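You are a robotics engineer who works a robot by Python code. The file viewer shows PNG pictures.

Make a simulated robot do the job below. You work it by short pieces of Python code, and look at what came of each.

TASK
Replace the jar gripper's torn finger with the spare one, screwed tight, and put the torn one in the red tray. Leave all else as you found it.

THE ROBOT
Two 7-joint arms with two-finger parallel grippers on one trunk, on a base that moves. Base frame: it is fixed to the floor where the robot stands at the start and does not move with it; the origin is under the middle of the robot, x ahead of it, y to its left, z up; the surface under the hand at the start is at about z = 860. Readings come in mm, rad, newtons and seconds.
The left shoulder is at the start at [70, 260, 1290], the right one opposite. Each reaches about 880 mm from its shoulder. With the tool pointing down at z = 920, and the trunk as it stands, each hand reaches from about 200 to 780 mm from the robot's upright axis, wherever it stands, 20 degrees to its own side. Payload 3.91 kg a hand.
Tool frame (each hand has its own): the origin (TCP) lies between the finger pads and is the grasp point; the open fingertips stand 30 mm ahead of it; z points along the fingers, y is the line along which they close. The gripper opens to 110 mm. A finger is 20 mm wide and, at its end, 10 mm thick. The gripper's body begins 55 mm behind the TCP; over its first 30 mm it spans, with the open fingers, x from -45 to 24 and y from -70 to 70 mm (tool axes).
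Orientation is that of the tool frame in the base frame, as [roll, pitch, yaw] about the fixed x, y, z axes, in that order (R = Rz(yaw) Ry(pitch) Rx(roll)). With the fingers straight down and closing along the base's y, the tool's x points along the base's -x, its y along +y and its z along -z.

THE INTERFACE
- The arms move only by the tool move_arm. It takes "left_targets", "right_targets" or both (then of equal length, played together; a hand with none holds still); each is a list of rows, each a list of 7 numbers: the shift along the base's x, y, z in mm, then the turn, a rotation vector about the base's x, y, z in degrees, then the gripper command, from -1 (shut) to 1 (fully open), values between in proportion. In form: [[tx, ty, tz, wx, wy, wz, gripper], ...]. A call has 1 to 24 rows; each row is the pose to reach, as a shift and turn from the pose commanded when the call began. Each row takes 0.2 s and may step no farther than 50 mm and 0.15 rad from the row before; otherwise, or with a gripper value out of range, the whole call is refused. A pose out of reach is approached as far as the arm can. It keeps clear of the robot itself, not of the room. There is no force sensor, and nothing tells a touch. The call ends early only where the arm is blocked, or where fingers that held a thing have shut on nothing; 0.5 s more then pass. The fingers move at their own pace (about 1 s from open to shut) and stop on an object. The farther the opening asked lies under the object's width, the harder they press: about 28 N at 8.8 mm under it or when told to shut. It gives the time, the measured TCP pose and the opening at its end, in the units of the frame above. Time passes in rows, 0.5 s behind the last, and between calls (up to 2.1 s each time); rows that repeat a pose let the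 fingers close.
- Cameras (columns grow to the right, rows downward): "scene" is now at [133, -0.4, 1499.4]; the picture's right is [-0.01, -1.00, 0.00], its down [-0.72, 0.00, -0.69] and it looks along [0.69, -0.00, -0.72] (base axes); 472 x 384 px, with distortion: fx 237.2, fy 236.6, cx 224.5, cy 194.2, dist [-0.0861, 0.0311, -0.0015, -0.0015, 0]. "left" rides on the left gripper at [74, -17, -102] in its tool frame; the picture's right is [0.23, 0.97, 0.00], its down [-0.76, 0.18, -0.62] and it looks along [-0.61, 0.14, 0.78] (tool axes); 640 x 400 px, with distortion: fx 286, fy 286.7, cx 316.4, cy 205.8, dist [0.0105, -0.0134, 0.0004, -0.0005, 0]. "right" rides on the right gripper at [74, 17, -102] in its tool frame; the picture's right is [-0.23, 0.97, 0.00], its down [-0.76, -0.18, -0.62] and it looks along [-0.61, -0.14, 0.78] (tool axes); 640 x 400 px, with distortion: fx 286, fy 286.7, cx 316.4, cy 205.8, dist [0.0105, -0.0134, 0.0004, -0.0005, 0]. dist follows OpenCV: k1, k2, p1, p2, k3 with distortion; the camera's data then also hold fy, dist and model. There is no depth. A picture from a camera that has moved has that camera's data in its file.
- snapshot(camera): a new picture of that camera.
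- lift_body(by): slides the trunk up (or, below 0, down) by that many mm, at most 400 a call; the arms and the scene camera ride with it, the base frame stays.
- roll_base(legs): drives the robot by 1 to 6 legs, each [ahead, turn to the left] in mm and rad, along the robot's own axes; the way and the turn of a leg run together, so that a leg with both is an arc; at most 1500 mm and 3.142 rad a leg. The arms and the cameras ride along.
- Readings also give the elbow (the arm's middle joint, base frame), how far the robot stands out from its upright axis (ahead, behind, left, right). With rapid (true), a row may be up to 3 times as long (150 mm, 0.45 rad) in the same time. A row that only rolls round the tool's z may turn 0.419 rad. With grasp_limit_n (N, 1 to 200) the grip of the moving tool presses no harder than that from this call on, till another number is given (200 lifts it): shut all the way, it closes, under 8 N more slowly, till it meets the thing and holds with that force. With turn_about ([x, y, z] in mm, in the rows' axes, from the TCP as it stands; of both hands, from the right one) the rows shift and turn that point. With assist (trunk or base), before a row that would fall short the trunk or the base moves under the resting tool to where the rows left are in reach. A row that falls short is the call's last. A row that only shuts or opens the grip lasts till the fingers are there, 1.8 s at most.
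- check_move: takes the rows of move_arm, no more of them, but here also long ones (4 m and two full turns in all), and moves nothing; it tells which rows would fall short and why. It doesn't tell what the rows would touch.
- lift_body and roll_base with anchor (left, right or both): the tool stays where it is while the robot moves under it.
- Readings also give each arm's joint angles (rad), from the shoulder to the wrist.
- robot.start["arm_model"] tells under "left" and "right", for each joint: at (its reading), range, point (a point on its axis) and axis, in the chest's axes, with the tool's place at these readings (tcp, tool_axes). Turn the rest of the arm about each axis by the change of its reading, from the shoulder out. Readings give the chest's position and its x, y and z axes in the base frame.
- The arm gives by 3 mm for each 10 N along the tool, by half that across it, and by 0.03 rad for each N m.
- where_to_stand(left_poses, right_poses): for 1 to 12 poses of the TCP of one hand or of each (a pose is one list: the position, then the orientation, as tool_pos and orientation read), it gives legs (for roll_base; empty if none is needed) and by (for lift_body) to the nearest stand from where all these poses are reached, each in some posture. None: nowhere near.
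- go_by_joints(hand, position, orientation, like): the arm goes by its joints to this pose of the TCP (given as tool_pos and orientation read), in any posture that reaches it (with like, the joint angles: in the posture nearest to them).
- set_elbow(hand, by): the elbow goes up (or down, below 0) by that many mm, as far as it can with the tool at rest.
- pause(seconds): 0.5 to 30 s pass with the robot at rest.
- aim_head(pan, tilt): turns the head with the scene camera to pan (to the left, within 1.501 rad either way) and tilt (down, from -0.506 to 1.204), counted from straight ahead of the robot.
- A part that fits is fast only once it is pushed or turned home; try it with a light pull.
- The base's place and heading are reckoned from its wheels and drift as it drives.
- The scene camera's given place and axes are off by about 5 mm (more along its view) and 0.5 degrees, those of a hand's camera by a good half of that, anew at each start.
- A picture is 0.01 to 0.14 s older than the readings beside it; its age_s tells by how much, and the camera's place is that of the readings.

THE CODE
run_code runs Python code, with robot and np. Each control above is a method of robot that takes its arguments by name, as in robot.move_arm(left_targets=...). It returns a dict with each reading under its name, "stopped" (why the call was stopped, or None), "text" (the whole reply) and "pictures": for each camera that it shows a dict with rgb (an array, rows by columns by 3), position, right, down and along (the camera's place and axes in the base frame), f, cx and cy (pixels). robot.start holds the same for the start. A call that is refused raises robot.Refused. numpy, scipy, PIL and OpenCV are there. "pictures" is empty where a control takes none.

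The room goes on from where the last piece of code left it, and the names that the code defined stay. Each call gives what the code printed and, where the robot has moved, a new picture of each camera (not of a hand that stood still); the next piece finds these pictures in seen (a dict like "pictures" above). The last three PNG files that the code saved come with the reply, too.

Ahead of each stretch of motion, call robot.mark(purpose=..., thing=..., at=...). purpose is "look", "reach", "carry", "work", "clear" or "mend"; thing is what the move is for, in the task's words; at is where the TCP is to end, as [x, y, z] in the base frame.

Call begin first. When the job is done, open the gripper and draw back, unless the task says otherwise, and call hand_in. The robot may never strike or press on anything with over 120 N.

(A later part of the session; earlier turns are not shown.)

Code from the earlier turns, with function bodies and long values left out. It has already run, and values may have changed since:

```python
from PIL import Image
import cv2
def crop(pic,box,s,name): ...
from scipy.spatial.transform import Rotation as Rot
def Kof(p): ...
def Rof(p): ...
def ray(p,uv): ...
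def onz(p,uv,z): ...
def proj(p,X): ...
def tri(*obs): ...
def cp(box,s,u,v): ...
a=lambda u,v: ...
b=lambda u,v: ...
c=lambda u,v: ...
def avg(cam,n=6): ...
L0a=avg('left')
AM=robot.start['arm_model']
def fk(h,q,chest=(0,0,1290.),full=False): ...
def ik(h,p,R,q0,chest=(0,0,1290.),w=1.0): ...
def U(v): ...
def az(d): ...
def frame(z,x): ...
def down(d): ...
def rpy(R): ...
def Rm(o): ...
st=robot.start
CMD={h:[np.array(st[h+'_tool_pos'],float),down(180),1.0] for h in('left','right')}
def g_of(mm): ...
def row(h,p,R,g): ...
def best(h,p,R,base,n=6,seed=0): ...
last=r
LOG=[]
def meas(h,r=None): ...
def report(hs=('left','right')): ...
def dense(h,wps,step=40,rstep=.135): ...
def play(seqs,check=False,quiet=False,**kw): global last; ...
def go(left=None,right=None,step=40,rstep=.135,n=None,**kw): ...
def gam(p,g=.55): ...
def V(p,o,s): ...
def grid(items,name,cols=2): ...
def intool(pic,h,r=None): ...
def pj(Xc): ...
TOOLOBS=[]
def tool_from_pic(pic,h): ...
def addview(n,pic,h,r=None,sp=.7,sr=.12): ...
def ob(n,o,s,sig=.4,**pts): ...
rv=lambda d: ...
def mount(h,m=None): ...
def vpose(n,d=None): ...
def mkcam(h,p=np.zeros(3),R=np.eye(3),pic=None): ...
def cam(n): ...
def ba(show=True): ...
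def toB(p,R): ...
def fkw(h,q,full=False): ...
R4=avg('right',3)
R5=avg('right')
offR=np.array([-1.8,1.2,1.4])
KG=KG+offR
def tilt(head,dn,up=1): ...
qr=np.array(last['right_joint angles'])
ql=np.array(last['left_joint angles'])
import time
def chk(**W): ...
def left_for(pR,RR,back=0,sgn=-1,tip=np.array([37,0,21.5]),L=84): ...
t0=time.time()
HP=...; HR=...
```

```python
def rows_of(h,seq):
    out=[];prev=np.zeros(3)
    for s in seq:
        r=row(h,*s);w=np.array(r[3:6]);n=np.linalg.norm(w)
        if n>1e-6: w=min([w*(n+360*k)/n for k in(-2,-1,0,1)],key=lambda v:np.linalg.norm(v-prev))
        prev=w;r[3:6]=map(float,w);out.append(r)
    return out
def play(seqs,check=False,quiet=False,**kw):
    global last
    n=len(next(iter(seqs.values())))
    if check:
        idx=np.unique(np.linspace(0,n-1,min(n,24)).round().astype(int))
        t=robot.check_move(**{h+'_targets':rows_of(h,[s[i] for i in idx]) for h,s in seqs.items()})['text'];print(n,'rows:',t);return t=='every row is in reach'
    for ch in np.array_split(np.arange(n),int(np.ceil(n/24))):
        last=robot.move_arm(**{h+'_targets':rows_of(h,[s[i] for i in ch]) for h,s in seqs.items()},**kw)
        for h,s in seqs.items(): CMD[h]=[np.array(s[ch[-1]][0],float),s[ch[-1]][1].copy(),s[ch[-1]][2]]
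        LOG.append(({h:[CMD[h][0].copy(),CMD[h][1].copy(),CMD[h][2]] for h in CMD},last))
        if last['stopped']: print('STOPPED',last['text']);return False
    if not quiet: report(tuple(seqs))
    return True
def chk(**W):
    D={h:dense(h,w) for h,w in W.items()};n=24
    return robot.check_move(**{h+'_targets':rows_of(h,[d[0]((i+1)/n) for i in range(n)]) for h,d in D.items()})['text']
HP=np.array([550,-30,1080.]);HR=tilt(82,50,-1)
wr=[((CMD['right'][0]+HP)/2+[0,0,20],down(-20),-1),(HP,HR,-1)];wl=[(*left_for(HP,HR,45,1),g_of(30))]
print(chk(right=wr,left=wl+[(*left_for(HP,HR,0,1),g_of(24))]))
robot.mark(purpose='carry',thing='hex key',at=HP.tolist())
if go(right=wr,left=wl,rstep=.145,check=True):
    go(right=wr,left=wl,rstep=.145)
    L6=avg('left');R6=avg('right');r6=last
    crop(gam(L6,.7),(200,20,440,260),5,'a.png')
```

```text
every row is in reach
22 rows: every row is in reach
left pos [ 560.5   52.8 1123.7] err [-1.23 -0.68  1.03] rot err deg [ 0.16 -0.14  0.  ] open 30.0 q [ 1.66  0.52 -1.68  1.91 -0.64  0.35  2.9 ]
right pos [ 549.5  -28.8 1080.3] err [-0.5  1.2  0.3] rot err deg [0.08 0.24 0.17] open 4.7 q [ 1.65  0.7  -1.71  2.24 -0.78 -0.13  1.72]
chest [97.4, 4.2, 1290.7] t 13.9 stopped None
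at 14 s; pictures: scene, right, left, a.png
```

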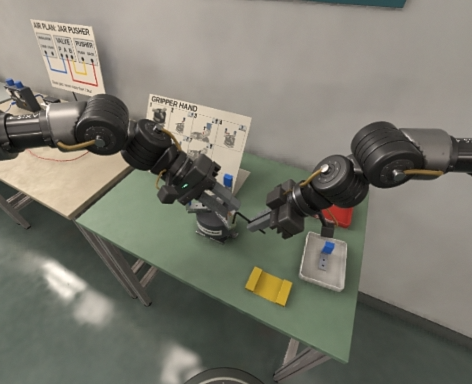

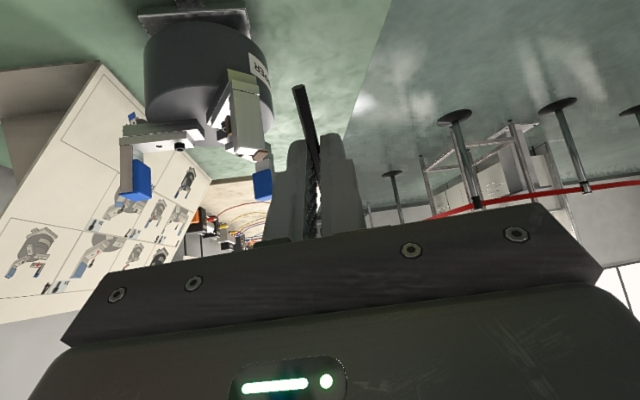

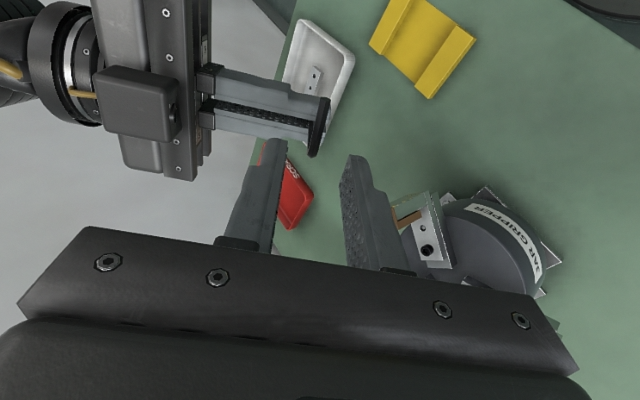

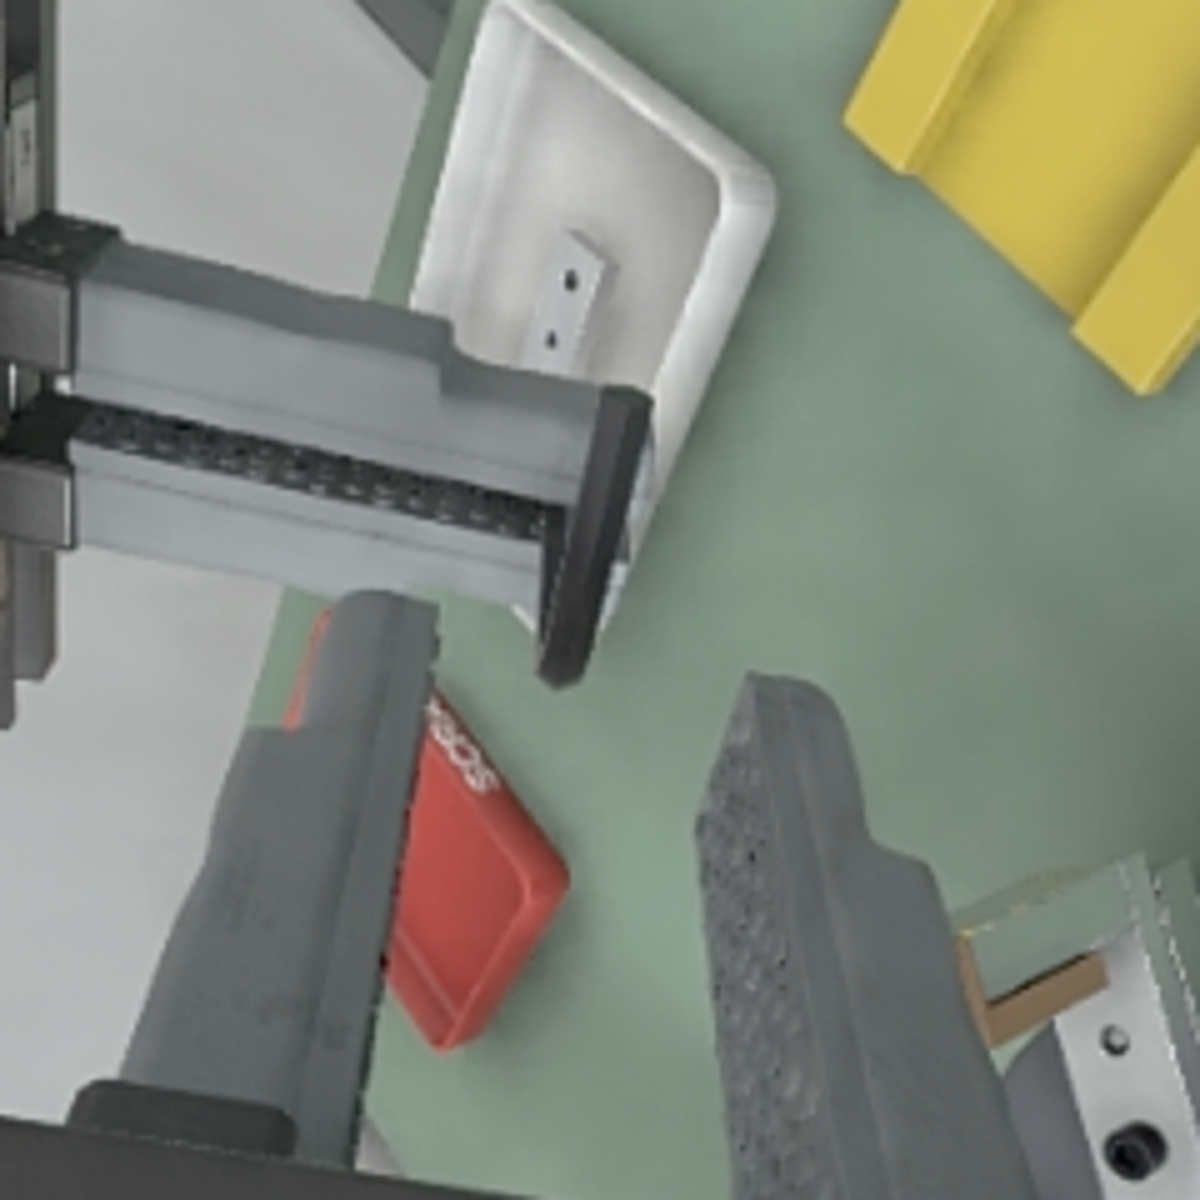

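```python
grid([(L0a,(165,110,225,170),10),(L0a,(395,160,455,220),10),(L6,(250,125,310,185),10),(L6,(325,140,385,200),10)],'a.png')
crop(gam(L6,.7),(380,175,570,305),7,'b.png');crop(gam(R6,.7),(105,0,295,215),6,'c.png')
```

```text
at 14 s; pictures: a.png, b.png, c.png
```

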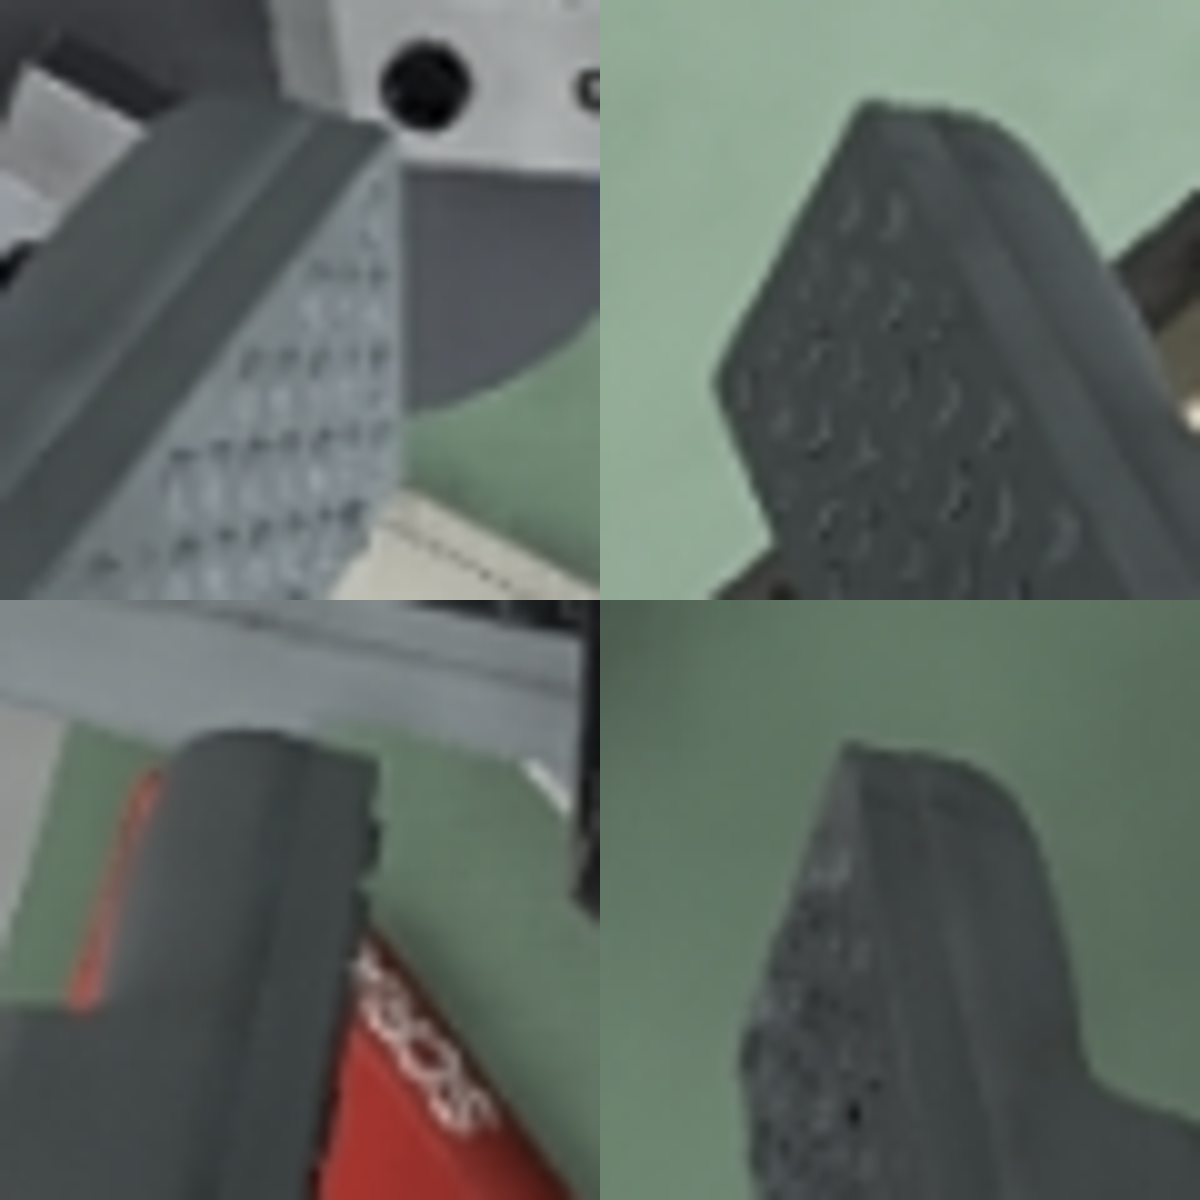

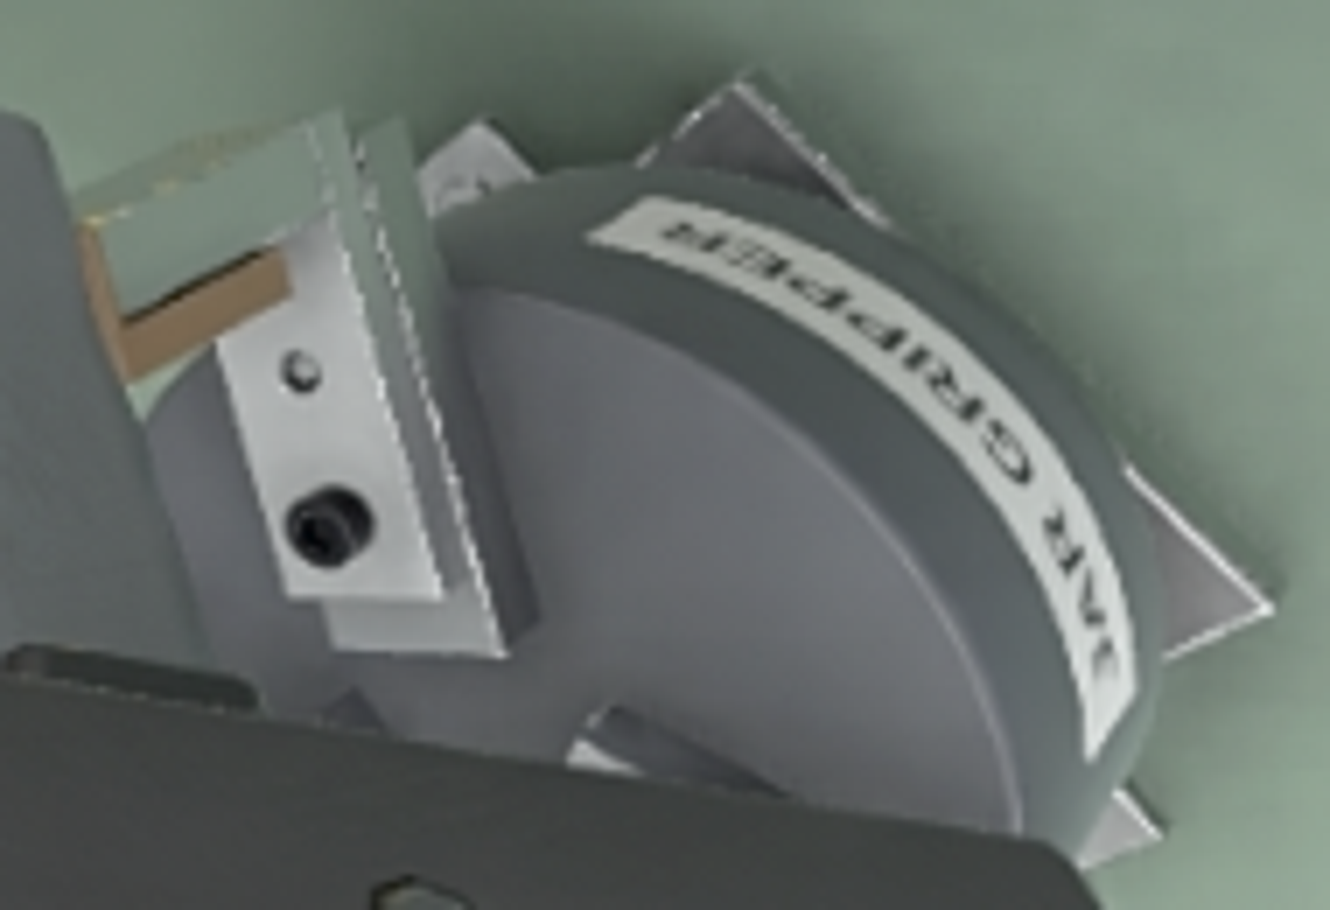

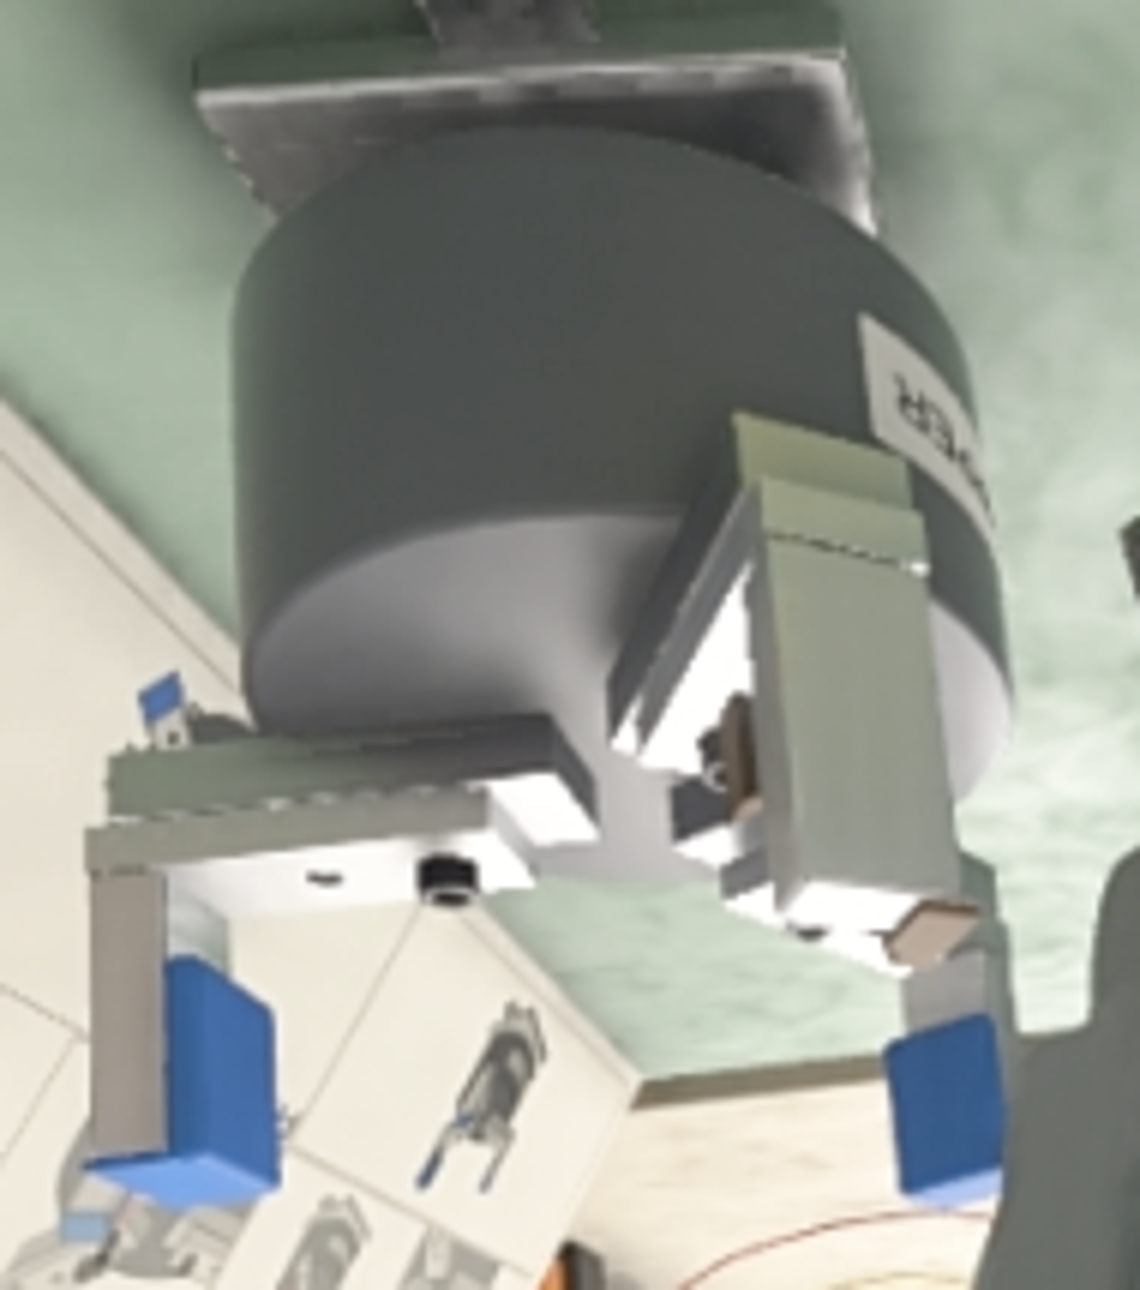

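```python
for X,o,uv in [((10,-55.1,30),(165,110),(400,128)),((-10,-55.1,30),(165,110),(405,485)),((10,55.1,30),(395,160),(265,98)),((-10,55.1,30),(395,160),(112,385)),((10,-15,30),(250,125),(380,163)),((10,15,30),(325,140),(246,140)),((-10,15,30),(325,140),(138,450))]:
    X=np.array(X,float);X[1]+=.4*np.sign(X[1]);TOOLOBS.append(('left',X,np.array(cp(o,10,*uv)),.7))
addview('L0',L0a,'left',st,sp=np.array([2,2,.7]),sr=np.array([.12,.12,.3]));addview('L6',L6,'left',r6);addview('R6',R6,'right',r6)
ob('L0',(75,25),7,.5,screw=(560,444),pin=(479,318),c1=(570,529),c2=(671,471),j1=(635,571),j2=(739,508),jl=(812,553),jf=(651,642),b1=(762,90),b2=(1220,388),lab1=(1115,468),t1=(74,216),t2=(143,298))
ob('L6',(380,175),7,.5,screw=(323,531),pin=(301,372),c1=(286,599),c2=(442,598),j1=(333,648),j2=(506,657),b1=(737,90),b2=(1273,608),lab1=(1091,760),lab2=(586,240),lab3=(645,197))
ob('R6',(105,0),6,.5,c1=(640,765),j1=(612,745),jf=(598,838),b1=(840,55),lab2=(874,433),lab3=(860,315),t1=(805,882),t2=(785,915))
ob('L6',(200,20),5,.5,r2c=(845,120),r2b=(905,173),r1c=(1073,330),r1b=(1145,395),h1=(571,280),h2=(551,341))
ob('R0',(210,80),5,.5,h1=(304,505),h2=(306,550))
ba()
pL,RL=vpose('L6');pR,RR=vpose('R6')
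for x in (37,-51): print('key in left',RL.T@(pR+RR@[x,0,21.5]-pL))
cl=mkcam('left');cr=mkcam('right')
def ony(p,uv,y=0):
    o,d=ray(p,uv);return o+d*(y-o[1])/d[1]
print('tip in right',[onz(cr,cp((250,30),3.5,170,201),z) for z in (20,22)])
for z in (38,41,44): print(z,'short end',onz(cl,cp((200,20),5,627,397),z),'near corner',onz(cl,cp((200,20),5,574,630),z))
im=cv2.resize(gam(L6,.7)[80:180,270:370],None,fx=10,fy=10,interpolation=cv2.INTER_CUBIC)
for X in [(0,0,z) for z in range(50,130,8)]+[(x,0,41) for x in range(0,36,5)]:
    u=(proj(cl,X)-[270,80]+.5)*10-.5;cv2.circle(im,tuple(u.round().astype(int)),3,(255,0,0),-1)
for X in [(-10,y,30) for y in (-2.7,2.7)]+[(10,y,30) for y in (-2.7,2.7)]:
    u=(proj(cam('L6'),pR+RR@X)-[270,80]+.5)*10-.5;cv2.circle(im,tuple(u.round().astype(int)),3,(0,255,0),-1)
Image.fromarray(im).save('a.png')
```

```text
rms 0.48 L [ 2.51  0.61  2.33  0.06 -0.25 -0.14] [0.45 0.5  0.44 0.15 0.15 0.15] R [-0.18 -0.89 -1.99  0.19 -0.51 -0.09] [0.55 0.51 0.48 0.15 0.2  0.15]
bad [] tool [ 0.2 -0.9  0.   0.6  0.1 -1.  -0.   1.2  0.4 -0.9  1.   2.  -1.2 -0.7  0.  -0.4 -0.2  0.8  0.6 -0.5 -0.3  0.7  1.6 -0.8 -0.8 -0.4 -0.9  0.7]
R0 [-0.3   0.09  0.1  -0.01 -0.01 -0.17]
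R1 [ 0.81  0.37  0.04  0.03 -0.03  0.04]
R2 [-0.34 -0.13  0.23  0.    0.    0.04]
R3 [-0.11  0.2  -0.27 -0.01  0.01 -0.03]
L0 [ 0.8  -0.52  0.15  0.   -0.04 -0.13]
L6 [-0.19 -0.04 -0.79 -0.01  0.04  0.06]
R6 [ 0.55 -0.06  0.49  0.02 -0.04 -0.02]
mark [483.36 -74.13 872.84] [0.56 0.72 1.36]
tip [500.85 -30.16 870.66] [0.53 0.58 1.63]
r1a [485.89 -15.16 867.69] [0.56 0.53 1.27]
r1b [550.52 -40.67 867.71] [0.53 0.6  1.28]
r1c [541.84 -62.42 867.69] [0.51 0.66 1.27]
r1d [477.19 -36.74 867.67] [0.57 0.57 1.26]
r2a [453.18 -96.93 867.7 ] [0.63 0.76 1.24]
r2b [ 517.97 -122.36  867.7 ] [0.54 0.86 1.26]
r2c [ 509.27 -144.4   867.67] [0.61 0.93 1.26]
r2d [ 444.4  -118.67  867.72] [0.68 0.84 1.25]
flb [ 517.84 -122.66  860.51] [0.57 2.03 2.74]
screw [651.39  62.03 981.05] [1.59 1.07 2.51]
pin [635.91  49.81 976.32] [1.55 1.22 2.74]
c1 [667.55  59.75 975.77] [0.87 0.66 1.07]
c2 [654.1   76.75 975.25] [1.57 0.95 2.49]
j1 [676.65  65.61 966.94] [0.92 0.68 1.14]
j2 [659.97  85.34 970.07] [1.59 0.9  2.51]
jf [684.55  71.77 977.83] [1.01 0.81 1.16]
b1 [618.29  56.68 869.81] [0.81 0.68 1.6 ]
b2 [653.14 147.37 870.79] [1.72 0.85 3.87]
lab1 [652.31 139.4  932.19] [1.54 0.76 2.89]
t1 [ 618.22   21.55 1022.56] [0.74 0.71 0.83]
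t2 [ 626.22   28.71 1022.5 ] [0.77 0.72 0.86]
lab2 [622.65  62.43 932.  ] [0.79 0.66 1.25]
lab3 [622.41  61.82 911.56] [0.81 0.68 1.37]
h1 [ 566.21 -238.34  870.61] [1.15 1.78 2.27]
h2 [ 585.8  -244.34  870.48] [1.26 1.88 2.36]
key in left [ -1.39  -0.2  129.37]
key in left [-1.49 -0.24 41.37]
tip in right [array([37.5 ,  0.17, 20.  ]), array([36.96, -0.09, 22.  ])]
38 short end [30.96 -2.13 38.  ] near corner [ 6.2  -1.58 38.  ]
41 short end [30.02 -1.82 41.  ] near corner [ 4.72 -1.26 41.  ]
44 short end [29.08 -1.51 44.  ] near corner [ 3.24 -0.93 44.  ]
at 14 s; pictures: a.png
```

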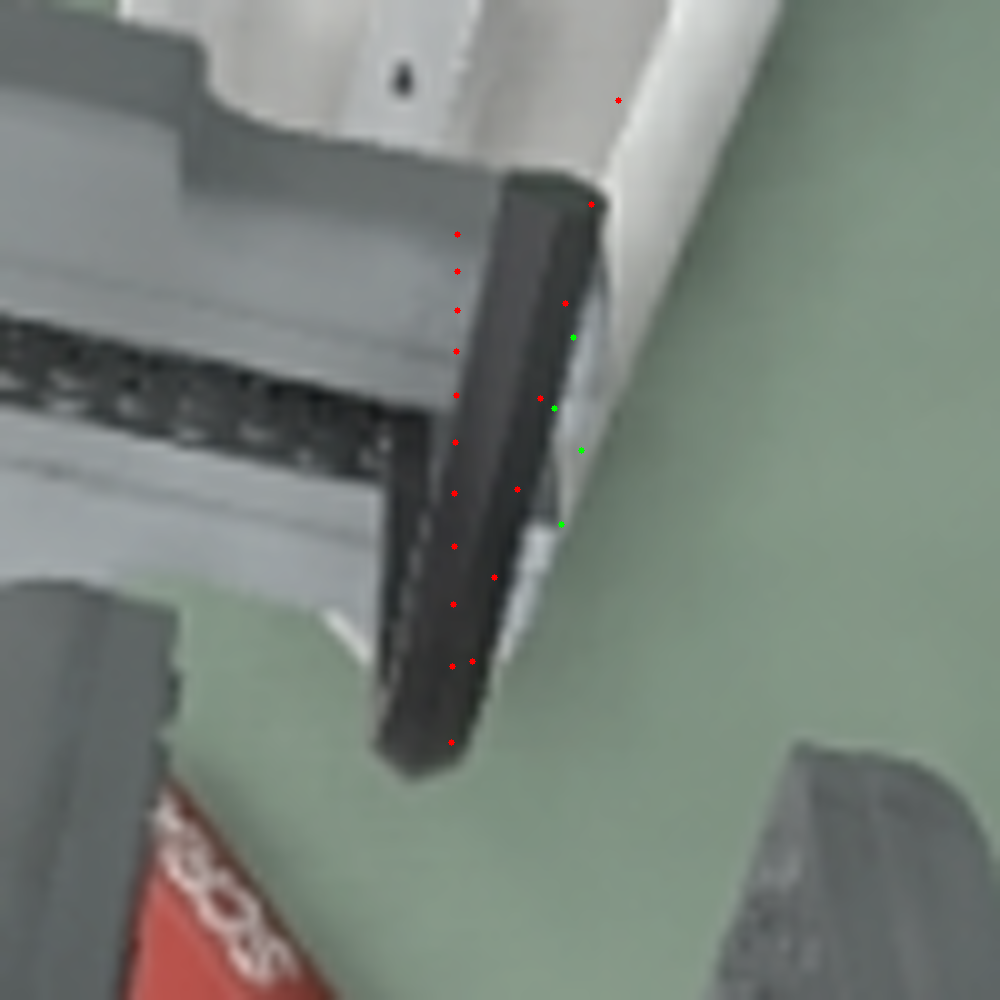

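```python
pl,RLh=left_for(HP,HR,0,1);pl=pl+RLh@[-1.2,-1.6,0]
robot.mark(purpose='reach',thing='hex key',at=pl.tolist())
go(left=[(pl,RLh,g_of(16))],step=16)
L7=avg('left');R7=avg('right');r7=last;report()
def overlay(p,camd,box,s,sets,name=None,g=.7,r=2):
    im=cv2.resize(gam(p,g)[box[1]:box[3],box[0]:box[2]],None,fx=s,fy=s,interpolation=cv2.INTER_CUBIC)
    for pts,col in zip(sets,[(255,0,0),(0,255,0),(0,120,255),(255,255,0)]):
        for X in pts:
            u=(proj(camd,X)-box[:2]+.5)*s-.5;cv2.circle(im,tuple(int(v) for v in u.round()),r,col,-1)
    if name: Image.fromarray(im).save(name)
    return im
addview('L7',L7,'left',r7);addview('R7',R7,'right',r7)
pL,RL=vpose('L7');pR,RR=vpose('R7')
for x in (37,-51): print('key in left',RL.T@(pR+RR@[x,0,20.2]-pL))
overlay(L7,cl,(265,90,375,230),9,[[(0,0,z) for z in (-4,7,17,27,37,84)]+[(x,0,-4) for x in (10,20,30)],[RL.T@(pR+RR@[-10,y,z]-pL) for y in(-2.7,2.7) for z in (10,30)]],'a.png');
```

```text
left pos [ 555.5   17.8 1095.3] err [-2.48 -0.35  0.33] rot err deg [ 0.17 -0.08 -0.11] open 16.1 q [ 1.59  0.43 -1.69  1.88 -0.63  0.27  2.89]
chest [97.1, 3.1, 1289.5] t 15.0 stopped None
left pos [ 555.5   17.8 1095.3] err [-2.48 -0.35  0.33] rot err deg [ 0.17 -0.08 -0.11] open 16.1 q [ 1.59  0.43 -1.69  1.88 -0.63  0.27  2.89]
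right pos [ 549.9  -29.  1080.2] err [-0.1  1.   0.2] rot err deg [0.08 0.24 0.29] open 4.7 q [ 1.65  0.69 -1.71  2.24 -0.78 -0.13  1.72]
chest [97.1, 3.1, 1289.5] t 15.0 stopped None
key in left [-1.11  0.47 85.2 ]
key in left [-0.96  0.47 -2.8 ]
at 15 s; pictures: scene, left, a.png
```

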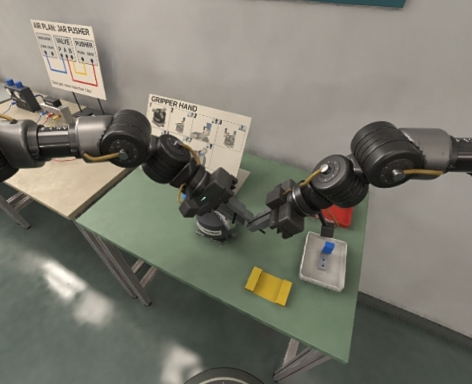

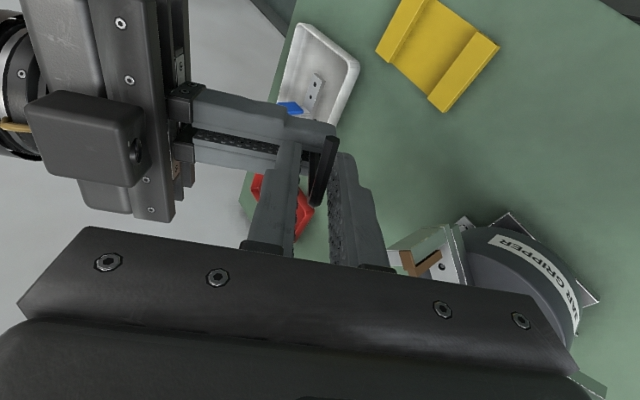

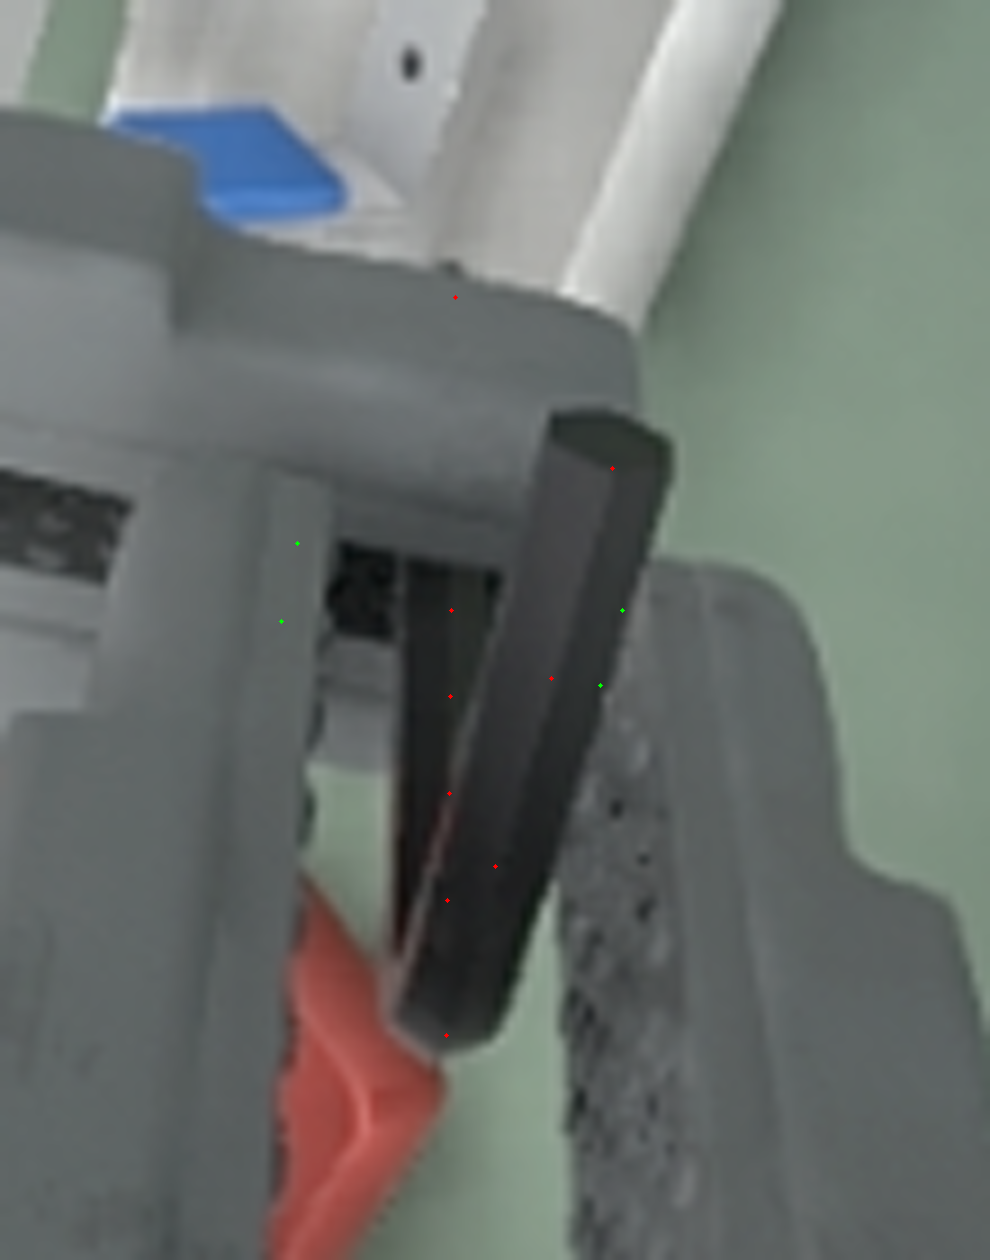

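```python
pl=pl+RLh@[-.7,0,0];HLP=pl.copy()
robot.mark(purpose='reach',thing='hex key',at=pl.tolist())
play({'left':[(pl,RLh,g_of(12)),(pl,RLh,-1)]});r8=last
if 3<last['left_opening']<6:
    robot.mark(purpose='clear',thing='hex key',at=(HP-HR[:,2]*35).tolist())
    play({'right':[(HP,HR,g_of(30))]+[(HP-HR[:,2]*d,HR,g_of(30)) for d in (15,35)]})
    L9=avg('left');R9=avg('right');r9=last;report()
    addview('L9',L9,'left',r9);addview('R9',R9,'right',r9)
    overlay(L9,cl,(265,90,375,230),9,[[(0,0,z) for z in (-4,7,17,27,37,85)]+[(x,0,-4) for x in (10,20,30)]],'a.png');
    pL,RL=vpose('L9')
    overlay(R9,cam('R9'),(240,30,380,230),6,[[pL+RL@[0,0,z] for z in (30,50,70,85)]],'b.png');
```

```text
left pos [ 558.    18.1 1096.4] err [-0.67  0.04  1.43] rot err deg [ 0.   -0.   -0.06] open 4.7 q [ 1.59  0.43 -1.69  1.87 -0.63  0.28  2.89]
chest [97.0, 3.1, 1289.5] t 16.0 stopped None
right pos [ 547.6  -52.9 1105.4] err [ 0.73 -0.62 -1.41] rot err deg [0.08 0.24 0.29] open 29.4 q [ 1.7   0.77 -1.68  2.28 -0.81 -0.07  1.75]
chest [97.0, 3.1, 1289.5] t 17.6 stopped None
left pos [ 558.    18.2 1096.1] err [-0.67  0.14  1.13] rot err deg [ 0.13  0.04 -0.11] open 4.7 q [ 1.59  0.43 -1.69  1.87 -0.63  0.27  2.89]
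right pos [ 547.6  -52.9 1105.4] err [ 0.73 -0.62 -1.41] rot err deg [0.08 0.24 0.29] open 29.4 q [ 1.7   0.77 -1.68  2.28 -0.81 -0.07  1.75]
chest [97.0, 3.1, 1289.5] t 17.6 stopped None
at 18 s; pictures: scene, right, left, a.png, b.png
```

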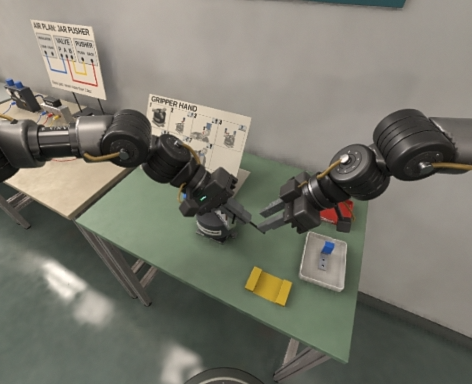

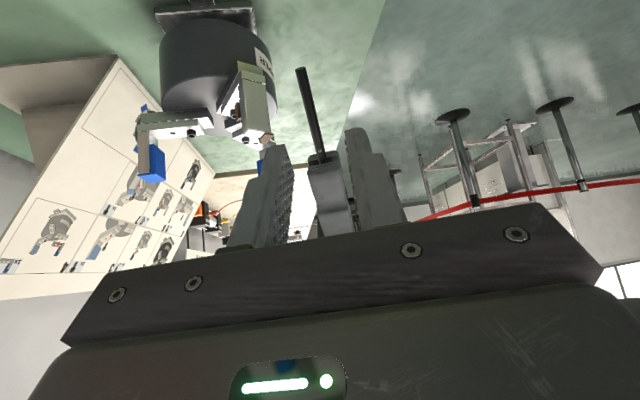

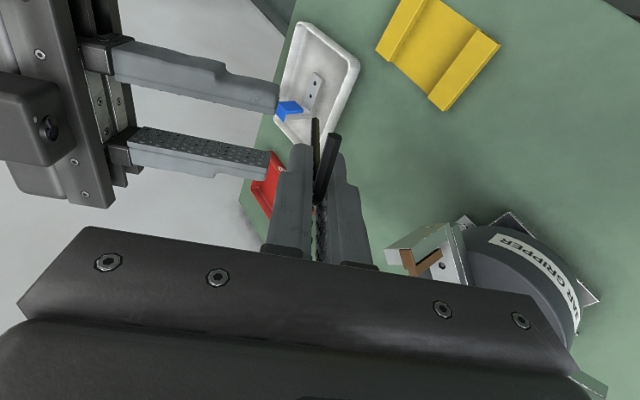

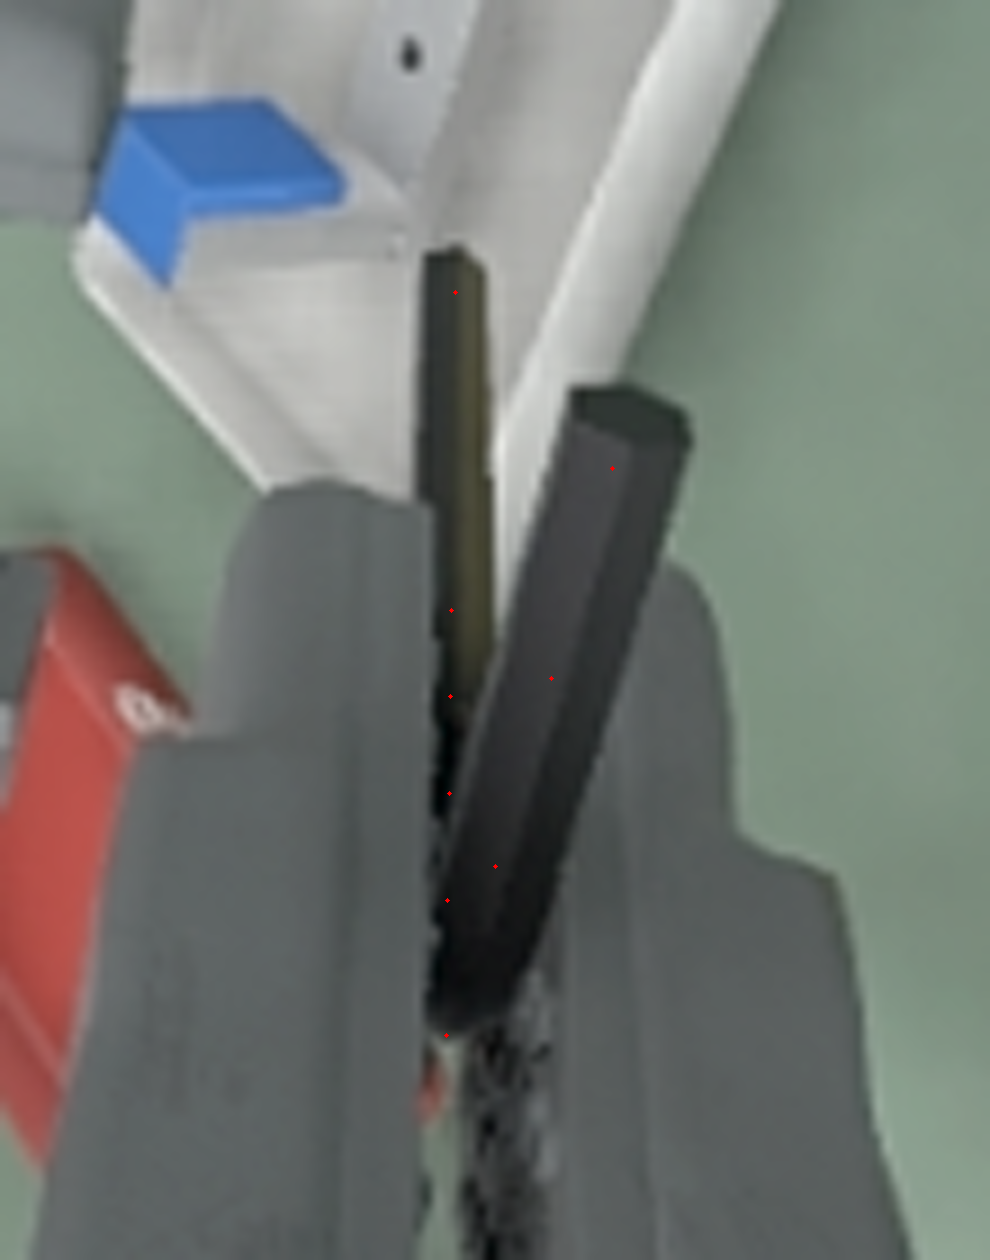

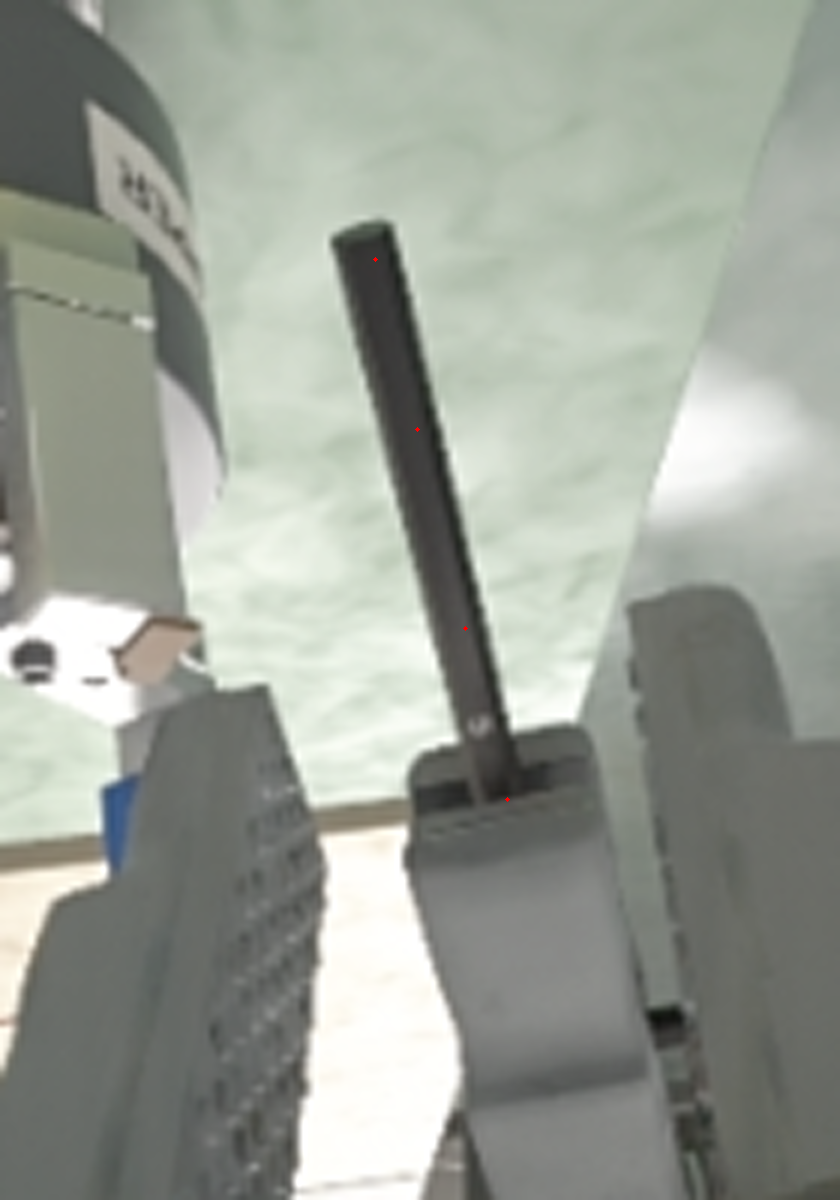

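```python
SC=np.array([651.3,62,981.]);JC=SC+az(38.4)*40
def boxpts(x,y,z,n=4): return np.array(np.meshgrid(np.linspace(*x,n),np.linspace(*y,n),np.linspace(*z,n))).reshape(3,-1).T
def handpts(op,h='right'):
    s=1 if h=='right' else -1
    return np.vstack([boxpts((-10,10),(-op/2-10,op/2+10),(10,30)),boxpts((-12,12),(-op/2-18,op/2+18),(-55,10)),boxpts((-45,24),(-70,70),(-85,-55),5),boxpts((-45,35),(-70,70),(-130,-85)),boxpts((50,100),(s*-5,s*40),(-130,-80)),boxpts((-40,40),(-40,40),(-230,-130))])
def clear_jar(Q):
    r=np.linalg.norm(Q[:,:2]-JC[:2],axis=1);d=np.hypot(np.maximum(r-62,0),np.maximum(Q[:,2]-982,0)).min()
    for a_ in (218.4,98.4,338.4):
        r=np.linalg.norm(Q[:,:2]-(JC+az(a_)*83)[:2],axis=1);d=min(d,np.hypot(np.maximum(r-16,0),np.maximum(Q[:,2]-1028,0)).min())
    return d
def clear_left(Q):
    r=np.linalg.norm(Q[:,:2]-SC[:2],axis=1)
    return min(np.hypot(np.maximum(r-R_,0),np.maximum(z-Q[:,2],0)).min() for R_,z in[(5,975),(25,1034),(35,1060),(85,1119),(108,1140)])
rng=np.random.default_rng(1);cands=[];Hh=handpts(24);cR,RcR=mount('right')
qr=np.array(last['right_joint angles'])
for i in range(6000):
    a_,el,D=rng.uniform(255,305),rng.uniform(18,40),rng.uniform(120,200)
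    cpos=SC+D*(az(a_)*np.cos(np.radians(el))+[0,0,np.sin(np.radians(el))])
    hd,dn,ro=rng.uniform(20,130),rng.uniform(10,75),rng.uniform(-180,180)
    R=tilt(hd,dn)@rv([0,0,ro]);p=cpos-R@cR;Xc=(SC-cpos)@(R@RcR)
    if Xc[2]<50: continue
    u,v=pj(Xc)
    if not(60<u<580 and 50<v<(235-.16*(u-100)) and abs(u-318)>105): continue
    Q=Hh@R.T+p;cj,cl_=clear_jar(Q),clear_left(Q)
    if min(cj,cl_)>18 and Q[:,2].min()>900: cands.append((D,a_,el,hd,dn,ro,u,v,cj,cl_,p,R))
cands.sort(key=lambda t:t[0]);print(len(cands));good=[]
for c_ in cands[:70]:
    q,e=ik('right',*toB(c_[10],c_[11]),np.r_[qr[:6],np.clip(np.radians((c_[5]+90)%360-90)-1,-2.5,2.5)]);lo,hi=np.array(AM['right']['range']).T
    if e<1: good.append(c_);print(len(good)-1,np.array(c_[:10]).round(),c_[10].round(),q,np.min(np.minimum(q-lo,hi-q)).round(2))
```

```text
44
0 [ 164.  258.   19.   84.   57. -107.  563.   54.   27.   36.] [697. -36. 950.] [ 1.45  0.49 -1.79  1.49 -0.76  0.12  2.49] 0.51
1 [164. 270.  36.  44.  42.   7. 131.  94.  21.  24.] [656. -31. 957.] [ 1.34  0.62 -1.84  1.97 -0.39 -0.71 -1.25] 0.54
2 [167. 266.  40.  52.  35. -11. 163.  52.  22.  20.] [667. -32. 968.] [ 1.28  0.69 -1.81  1.94 -0.2  -0.54 -1.84] 0.58
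3 [169. 298.  39.  46.  58. -45. 164.  68.  83.  19.] [743. -79. 965.] [ 1.54  0.53 -1.88  1.59 -0.71 -0.22 -2.07] 0.68
4 [170. 259.  35.  37.  37.   5. 143.  93.  25.  30.] [645. -32. 960.] [ 1.27  0.62 -1.86  2.05 -0.2  -0.93 -1.35] 0.46
5 [172. 257.  32.  37.  33.   1. 134.  75.  29.  41.] [647. -37. 956.] [ 1.19  0.66 -1.86  2.04  0.04 -0.89 -1.67] 0.48
6 [174. 282.  31.  36.  47.  13.  68. 190.  22.  38.] [682. -44. 950.] [ 1.4   0.55 -1.85  1.89 -0.57 -0.72 -0.88] 0.62
7 [175. 271.  35.  49.  55.  24. 113.  68.  29.  28.] [627. -44. 962.] [ 1.47  0.56 -1.85  2.01 -0.75 -0.55 -0.69] 0.5
8 [176. 268.  23.  55.  48.  42. 118.  81.  19.  54.] [618. -34. 945.] [ 1.35  0.63 -1.84  2.01 -0.5  -0.57 -0.71] 0.5
9 [177. 287.  24.  44.  31.  15.  69. 222.  27.  47.] [716. -29. 944.] [ 1.23  0.62 -1.86  1.76  0.   -0.55 -1.42] 0.71
10 [180. 304.  22.  90.  61.  68. 125. 170.  24.  19.] [673. -35. 953.] [ 1.57  0.45 -1.98  1.57 -0.68  0.18 -0.69] 0.58
11 [181. 282.  30.  31.  25. -37.  74. 120.  79.  53.] [756. -84. 967.] [ 1.23  0.68 -1.87  1.76  0.19 -0.68 -2.34] 0.66
12 [182. 279.  21.  60.  31.  15. 108.  74.  28.  75.] [676. -41. 935.] [ 1.19  0.71 -1.82  1.79 -0.05 -0.26 -1.61] 0.72
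13 [182. 296.  25.  58.  37.  16.  66. 174.  26.  57.] [718. -31. 942.] [ 1.31  0.62 -1.84  1.66 -0.21 -0.24 -1.43] 0.72
14 [183. 260.  36.  26.  17. -10.  86. 195.  20.  28.] [694. -46. 989.] [ 1.03  0.6  -1.84  1.95  0.73 -0.92 -2.37] 0.57
15 [183. 275.  25.  89.  72.  44. 209.  98.  92.  56.] [ 603. -109.  948.] [ 1.6   0.58 -1.97  1.89 -0.9  -0.03 -0.98] 0.57
16 [184. 266.  32. 126.  20.  -6. 537.  80.  31.  38.] [590. -39. 975.] [ 1.42  0.52 -2.07  1.4  -0.23  1.04 -2.44] 0.49
17 [185. 275.  36.  37.  51.   8.  77. 119.  30.  26.] [660. -58. 965.] [ 1.45  0.58 -1.84  1.98 -0.72 -0.69 -0.84] 0.53
18 [188. 258.  26.  35.  24.  13. 151. 141.  29.  60.] [654. -38. 961.] [ 1.03  0.67 -1.82  2.02  0.45 -0.86 -1.84] 0.5
19 [188. 278.  24.  34.  41.  25.  91. 232.  27.  47.] [686. -47. 945.] [ 1.33  0.6  -1.88  1.91 -0.33 -0.8  -0.86] 0.61
20 [188. 277.  35.  69.  47.  34. 187.  59.  26.  36.] [633. -40. 977.] [ 1.44  0.68 -1.82  1.94 -0.53 -0.26 -1.01] 0.57
21 [189. 278.  19. 113.  47. -96. 485.  60.  18.  53.] [718. -26. 962.] [ 1.52  0.32 -2.01  1.05 -0.66  0.81  2.2 ] 0.56
22 [190. 297.  31.  70.  45.   7.  72.  60.  43.  45.] [710. -52. 956.] [ 1.42  0.63 -1.87  1.63 -0.42 -0.02 -1.64] 0.7
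23 [190. 256.  34. 130.  44. -39. 520. 136.  31.  33.] [620. -47. 969.] [ 1.69  0.36 -2.37  1.45 -0.27  0.84 -3.  ] 0.0
24 [190. 268.  26.  48.  24.  16. 168. 135.  22.  59.] [665. -34. 962.] [ 1.09  0.72 -1.78  1.94  0.18 -0.54 -1.67] 0.58
25 [191. 283.  35.  55.  49.  21. 132. 112.  38.  34.] [665. -49. 972.] [ 1.45  0.64 -1.83  1.91 -0.56 -0.41 -1.05] 0.61
26 [191. 272.  25.  27.  58. -18. 121.  89.  88.  58.] [ 655. -119.  936.] [ 1.46  0.63 -1.88  1.97 -0.85 -0.67 -1.12] 0.54
27 [191. 287.  22.  80.  65.  82. 124. 184.  26.  19.] [640. -47. 960.] [ 1.58  0.49 -1.93  1.77 -0.8  -0.04 -0.2 ] 0.64
28 [193. 273.  28.  42.  39.  10.  69. 111.  47.  58.] [670. -63. 952.] [ 1.29  0.7  -1.84  1.97 -0.25 -0.69 -1.33] 0.55
29 [193. 285.  38.  45.  25.   3. 126. 223.  27.  26.] [723. -26. 991.] [ 1.24  0.66 -1.8   1.81  0.05 -0.53 -1.7 ] 0.7
30 [194. 262.  40.  40.  20. -17. 126. 141.  34.  21.] [ 691.  -43. 1001.] [ 1.11  0.72 -1.76  1.97  0.29 -0.68 -2.25] 0.55
31 [194. 295.  37.  68.  45.  23. 171. 131.  21.  29.] [687. -34. 983.] [ 1.46  0.63 -1.83  1.76 -0.48 -0.12 -1.25] 0.74
32 [195. 259.  29.  37.  23.   4. 143. 130.  37.  53.] [661. -48. 970.] [ 1.03  0.71 -1.79  2.02  0.39 -0.79 -1.97] 0.49
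33 [195. 277.  30.  42.  18.  -2.  83. 196.  41.  48.] [722. -43. 979.] [ 1.1   0.69 -1.77  1.8   0.31 -0.5  -1.97] 0.71
34 [196. 279.  34.  70.  19. -22. 161.  73.  24.  40.] [714. -32. 987.] [ 1.2   0.71 -1.74  1.61  0.01  0.14 -2.33] 0.67
35 [196. 257.  32. 125.  55. -45. 562.  76.  56.  35.] [641. -70. 964.] [ 1.8   0.32 -2.52  1.5  -0.2   0.71 -3.  ] 0.0
36 [196. 259.  35.  47.  55.  37. 146.  57.  30.  28.] [593. -43. 981.] [ 1.52  0.54 -1.85  2.15 -0.87 -0.64 -0.24] 0.36
37 [197. 272.  23. 109.  45. -90. 460.  56.  27.  51.] [706. -38. 973.] [ 1.49  0.42 -1.87  1.19 -0.73  0.68  2.31] 0.69
38 [198. 295.  22.  59.  53.  37.  81. 196.  45.  43.] [694. -54. 944.] [ 1.45  0.59 -1.88  1.72 -0.56 -0.24 -0.87] 0.69
39 [ 198.  260.   18.   97.   58. -118.  488.  156.   32.   20.] [681. -43. 966.] [ 1.53  0.48 -1.87  1.49 -0.77  0.29  2.14] 0.7
40 [199. 282.  34.  56.  53.  21.  99.  83.  52.  41.] [660. -67. 971.] [ 1.49  0.65 -1.84  1.91 -0.65 -0.35 -1.02] 0.6
41 [200. 289.  37.  49.  41.  17. 149. 195.  29.  27.] [701. -37. 984.] [ 1.4   0.64 -1.81  1.85 -0.4  -0.48 -1.15] 0.66
42 [200. 262.  29.  55.  51.  43. 147.  55.  33.  44.] [598. -48. 972.] [ 1.42  0.65 -1.82  2.13 -0.66 -0.59 -0.51] 0.39
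at 18 s; pictures: none, as the robot has not moved
```

```python
VP=np.array([652,-38,960.]);VR=tilt(40,36)@rv([0,0,5])
Q=handpts(24)@VR.T+VP;print(clear_jar(Q),clear_left(Q),Q[:,2].min(),proj(mkcam('right',VP,VR),SC))
wr=[([560,-130,1090],tilt(60,75,1)@rv([0,0,105]),g_of(24)),([600,-110,1020],tilt(42,55)@rv([0,0,45]),g_of(24)),(VP,VR,g_of(24))]
wl=[([600,75,1140],down(110),-1),([651.3,62,1135],down(-10),-1)]
at,n=dense('right',wr);al,nl=dense('left',wl)
from scipy.spatial.distance import cdist
for u in np.linspace(0,1,13):
    p,R,g=at(u);Q=handpts(26)@R.T+p;p2,R2_,g=al(u);Q2=np.vstack([handpts(5,'left'),[[0,0,z] for z in (45,60,75,86)]])@R2_.T+p2
    print(round(u,2),p,R[:,0],R[:,2],round(clear_jar(Q)),round(clear_jar(Q2)),round(cdist(Q,Q2).min()))
print(n,nl,chk(right=wr,left=wl))
```

```text
28.915822254105095 36.44906231092301 932.7558275317164 [133.77  93.34]
0.0 [ 546.87  -52.28 1106.81] [-0.11 -0.76 -0.64] [ 0.09  0.64 -0.77] 88 55 14
0.08 [ 549.6   -68.47 1103.31] [ 0.08 -0.83 -0.56] [ 0.06  0.56 -0.83] 94 55 42
0.17 [ 552.34  -84.66 1099.81] [ 0.27 -0.85 -0.45] [ 0.05  0.48 -0.88] 102 50 59
0.25 [ 555.08 -100.86 1096.3 ] [ 0.45 -0.84 -0.32] [ 0.06  0.39 -0.92] 112 34 61
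0.33 [ 557.81 -117.05 1092.8 ] [ 0.6  -0.78 -0.18] [ 0.09  0.29 -0.95] 123 29 68
0.42 [ 562.1  -128.95 1086.32] [ 0.74 -0.67 -0.05] [ 0.15  0.23 -0.96] 130 37 82
0.5 [ 572.61 -123.7  1067.93] [ 0.84 -0.54  0.07] [ 0.24  0.25 -0.94] 118 34 98
0.58 [ 583.11 -118.44 1049.55] [ 0.9  -0.39  0.2 ] [ 0.32  0.29 -0.9 ] 108 31 119
0.67 [ 593.62 -113.19 1031.17] [ 0.92 -0.23  0.33] [ 0.39  0.35 -0.85] 100 30 110
0.75 [ 606.02 -101.67 1013.06] [ 0.88 -0.08  0.47] [ 0.46  0.39 -0.8 ] 88 30 103
0.83 [621.35 -80.44 995.37] [0.79 0.06 0.61] [ 0.53  0.42 -0.74] 67 30 101
0.92 [636.67 -59.22 977.69] [0.67 0.19 0.72] [ 0.58  0.47 -0.66] 48 32 101
1.0 [652. -38. 960.] [0.5  0.31 0.81] [ 0.62  0.52 -0.59] 28 34 93
20 26 every row is in reach
at 18 s; pictures: scene
```

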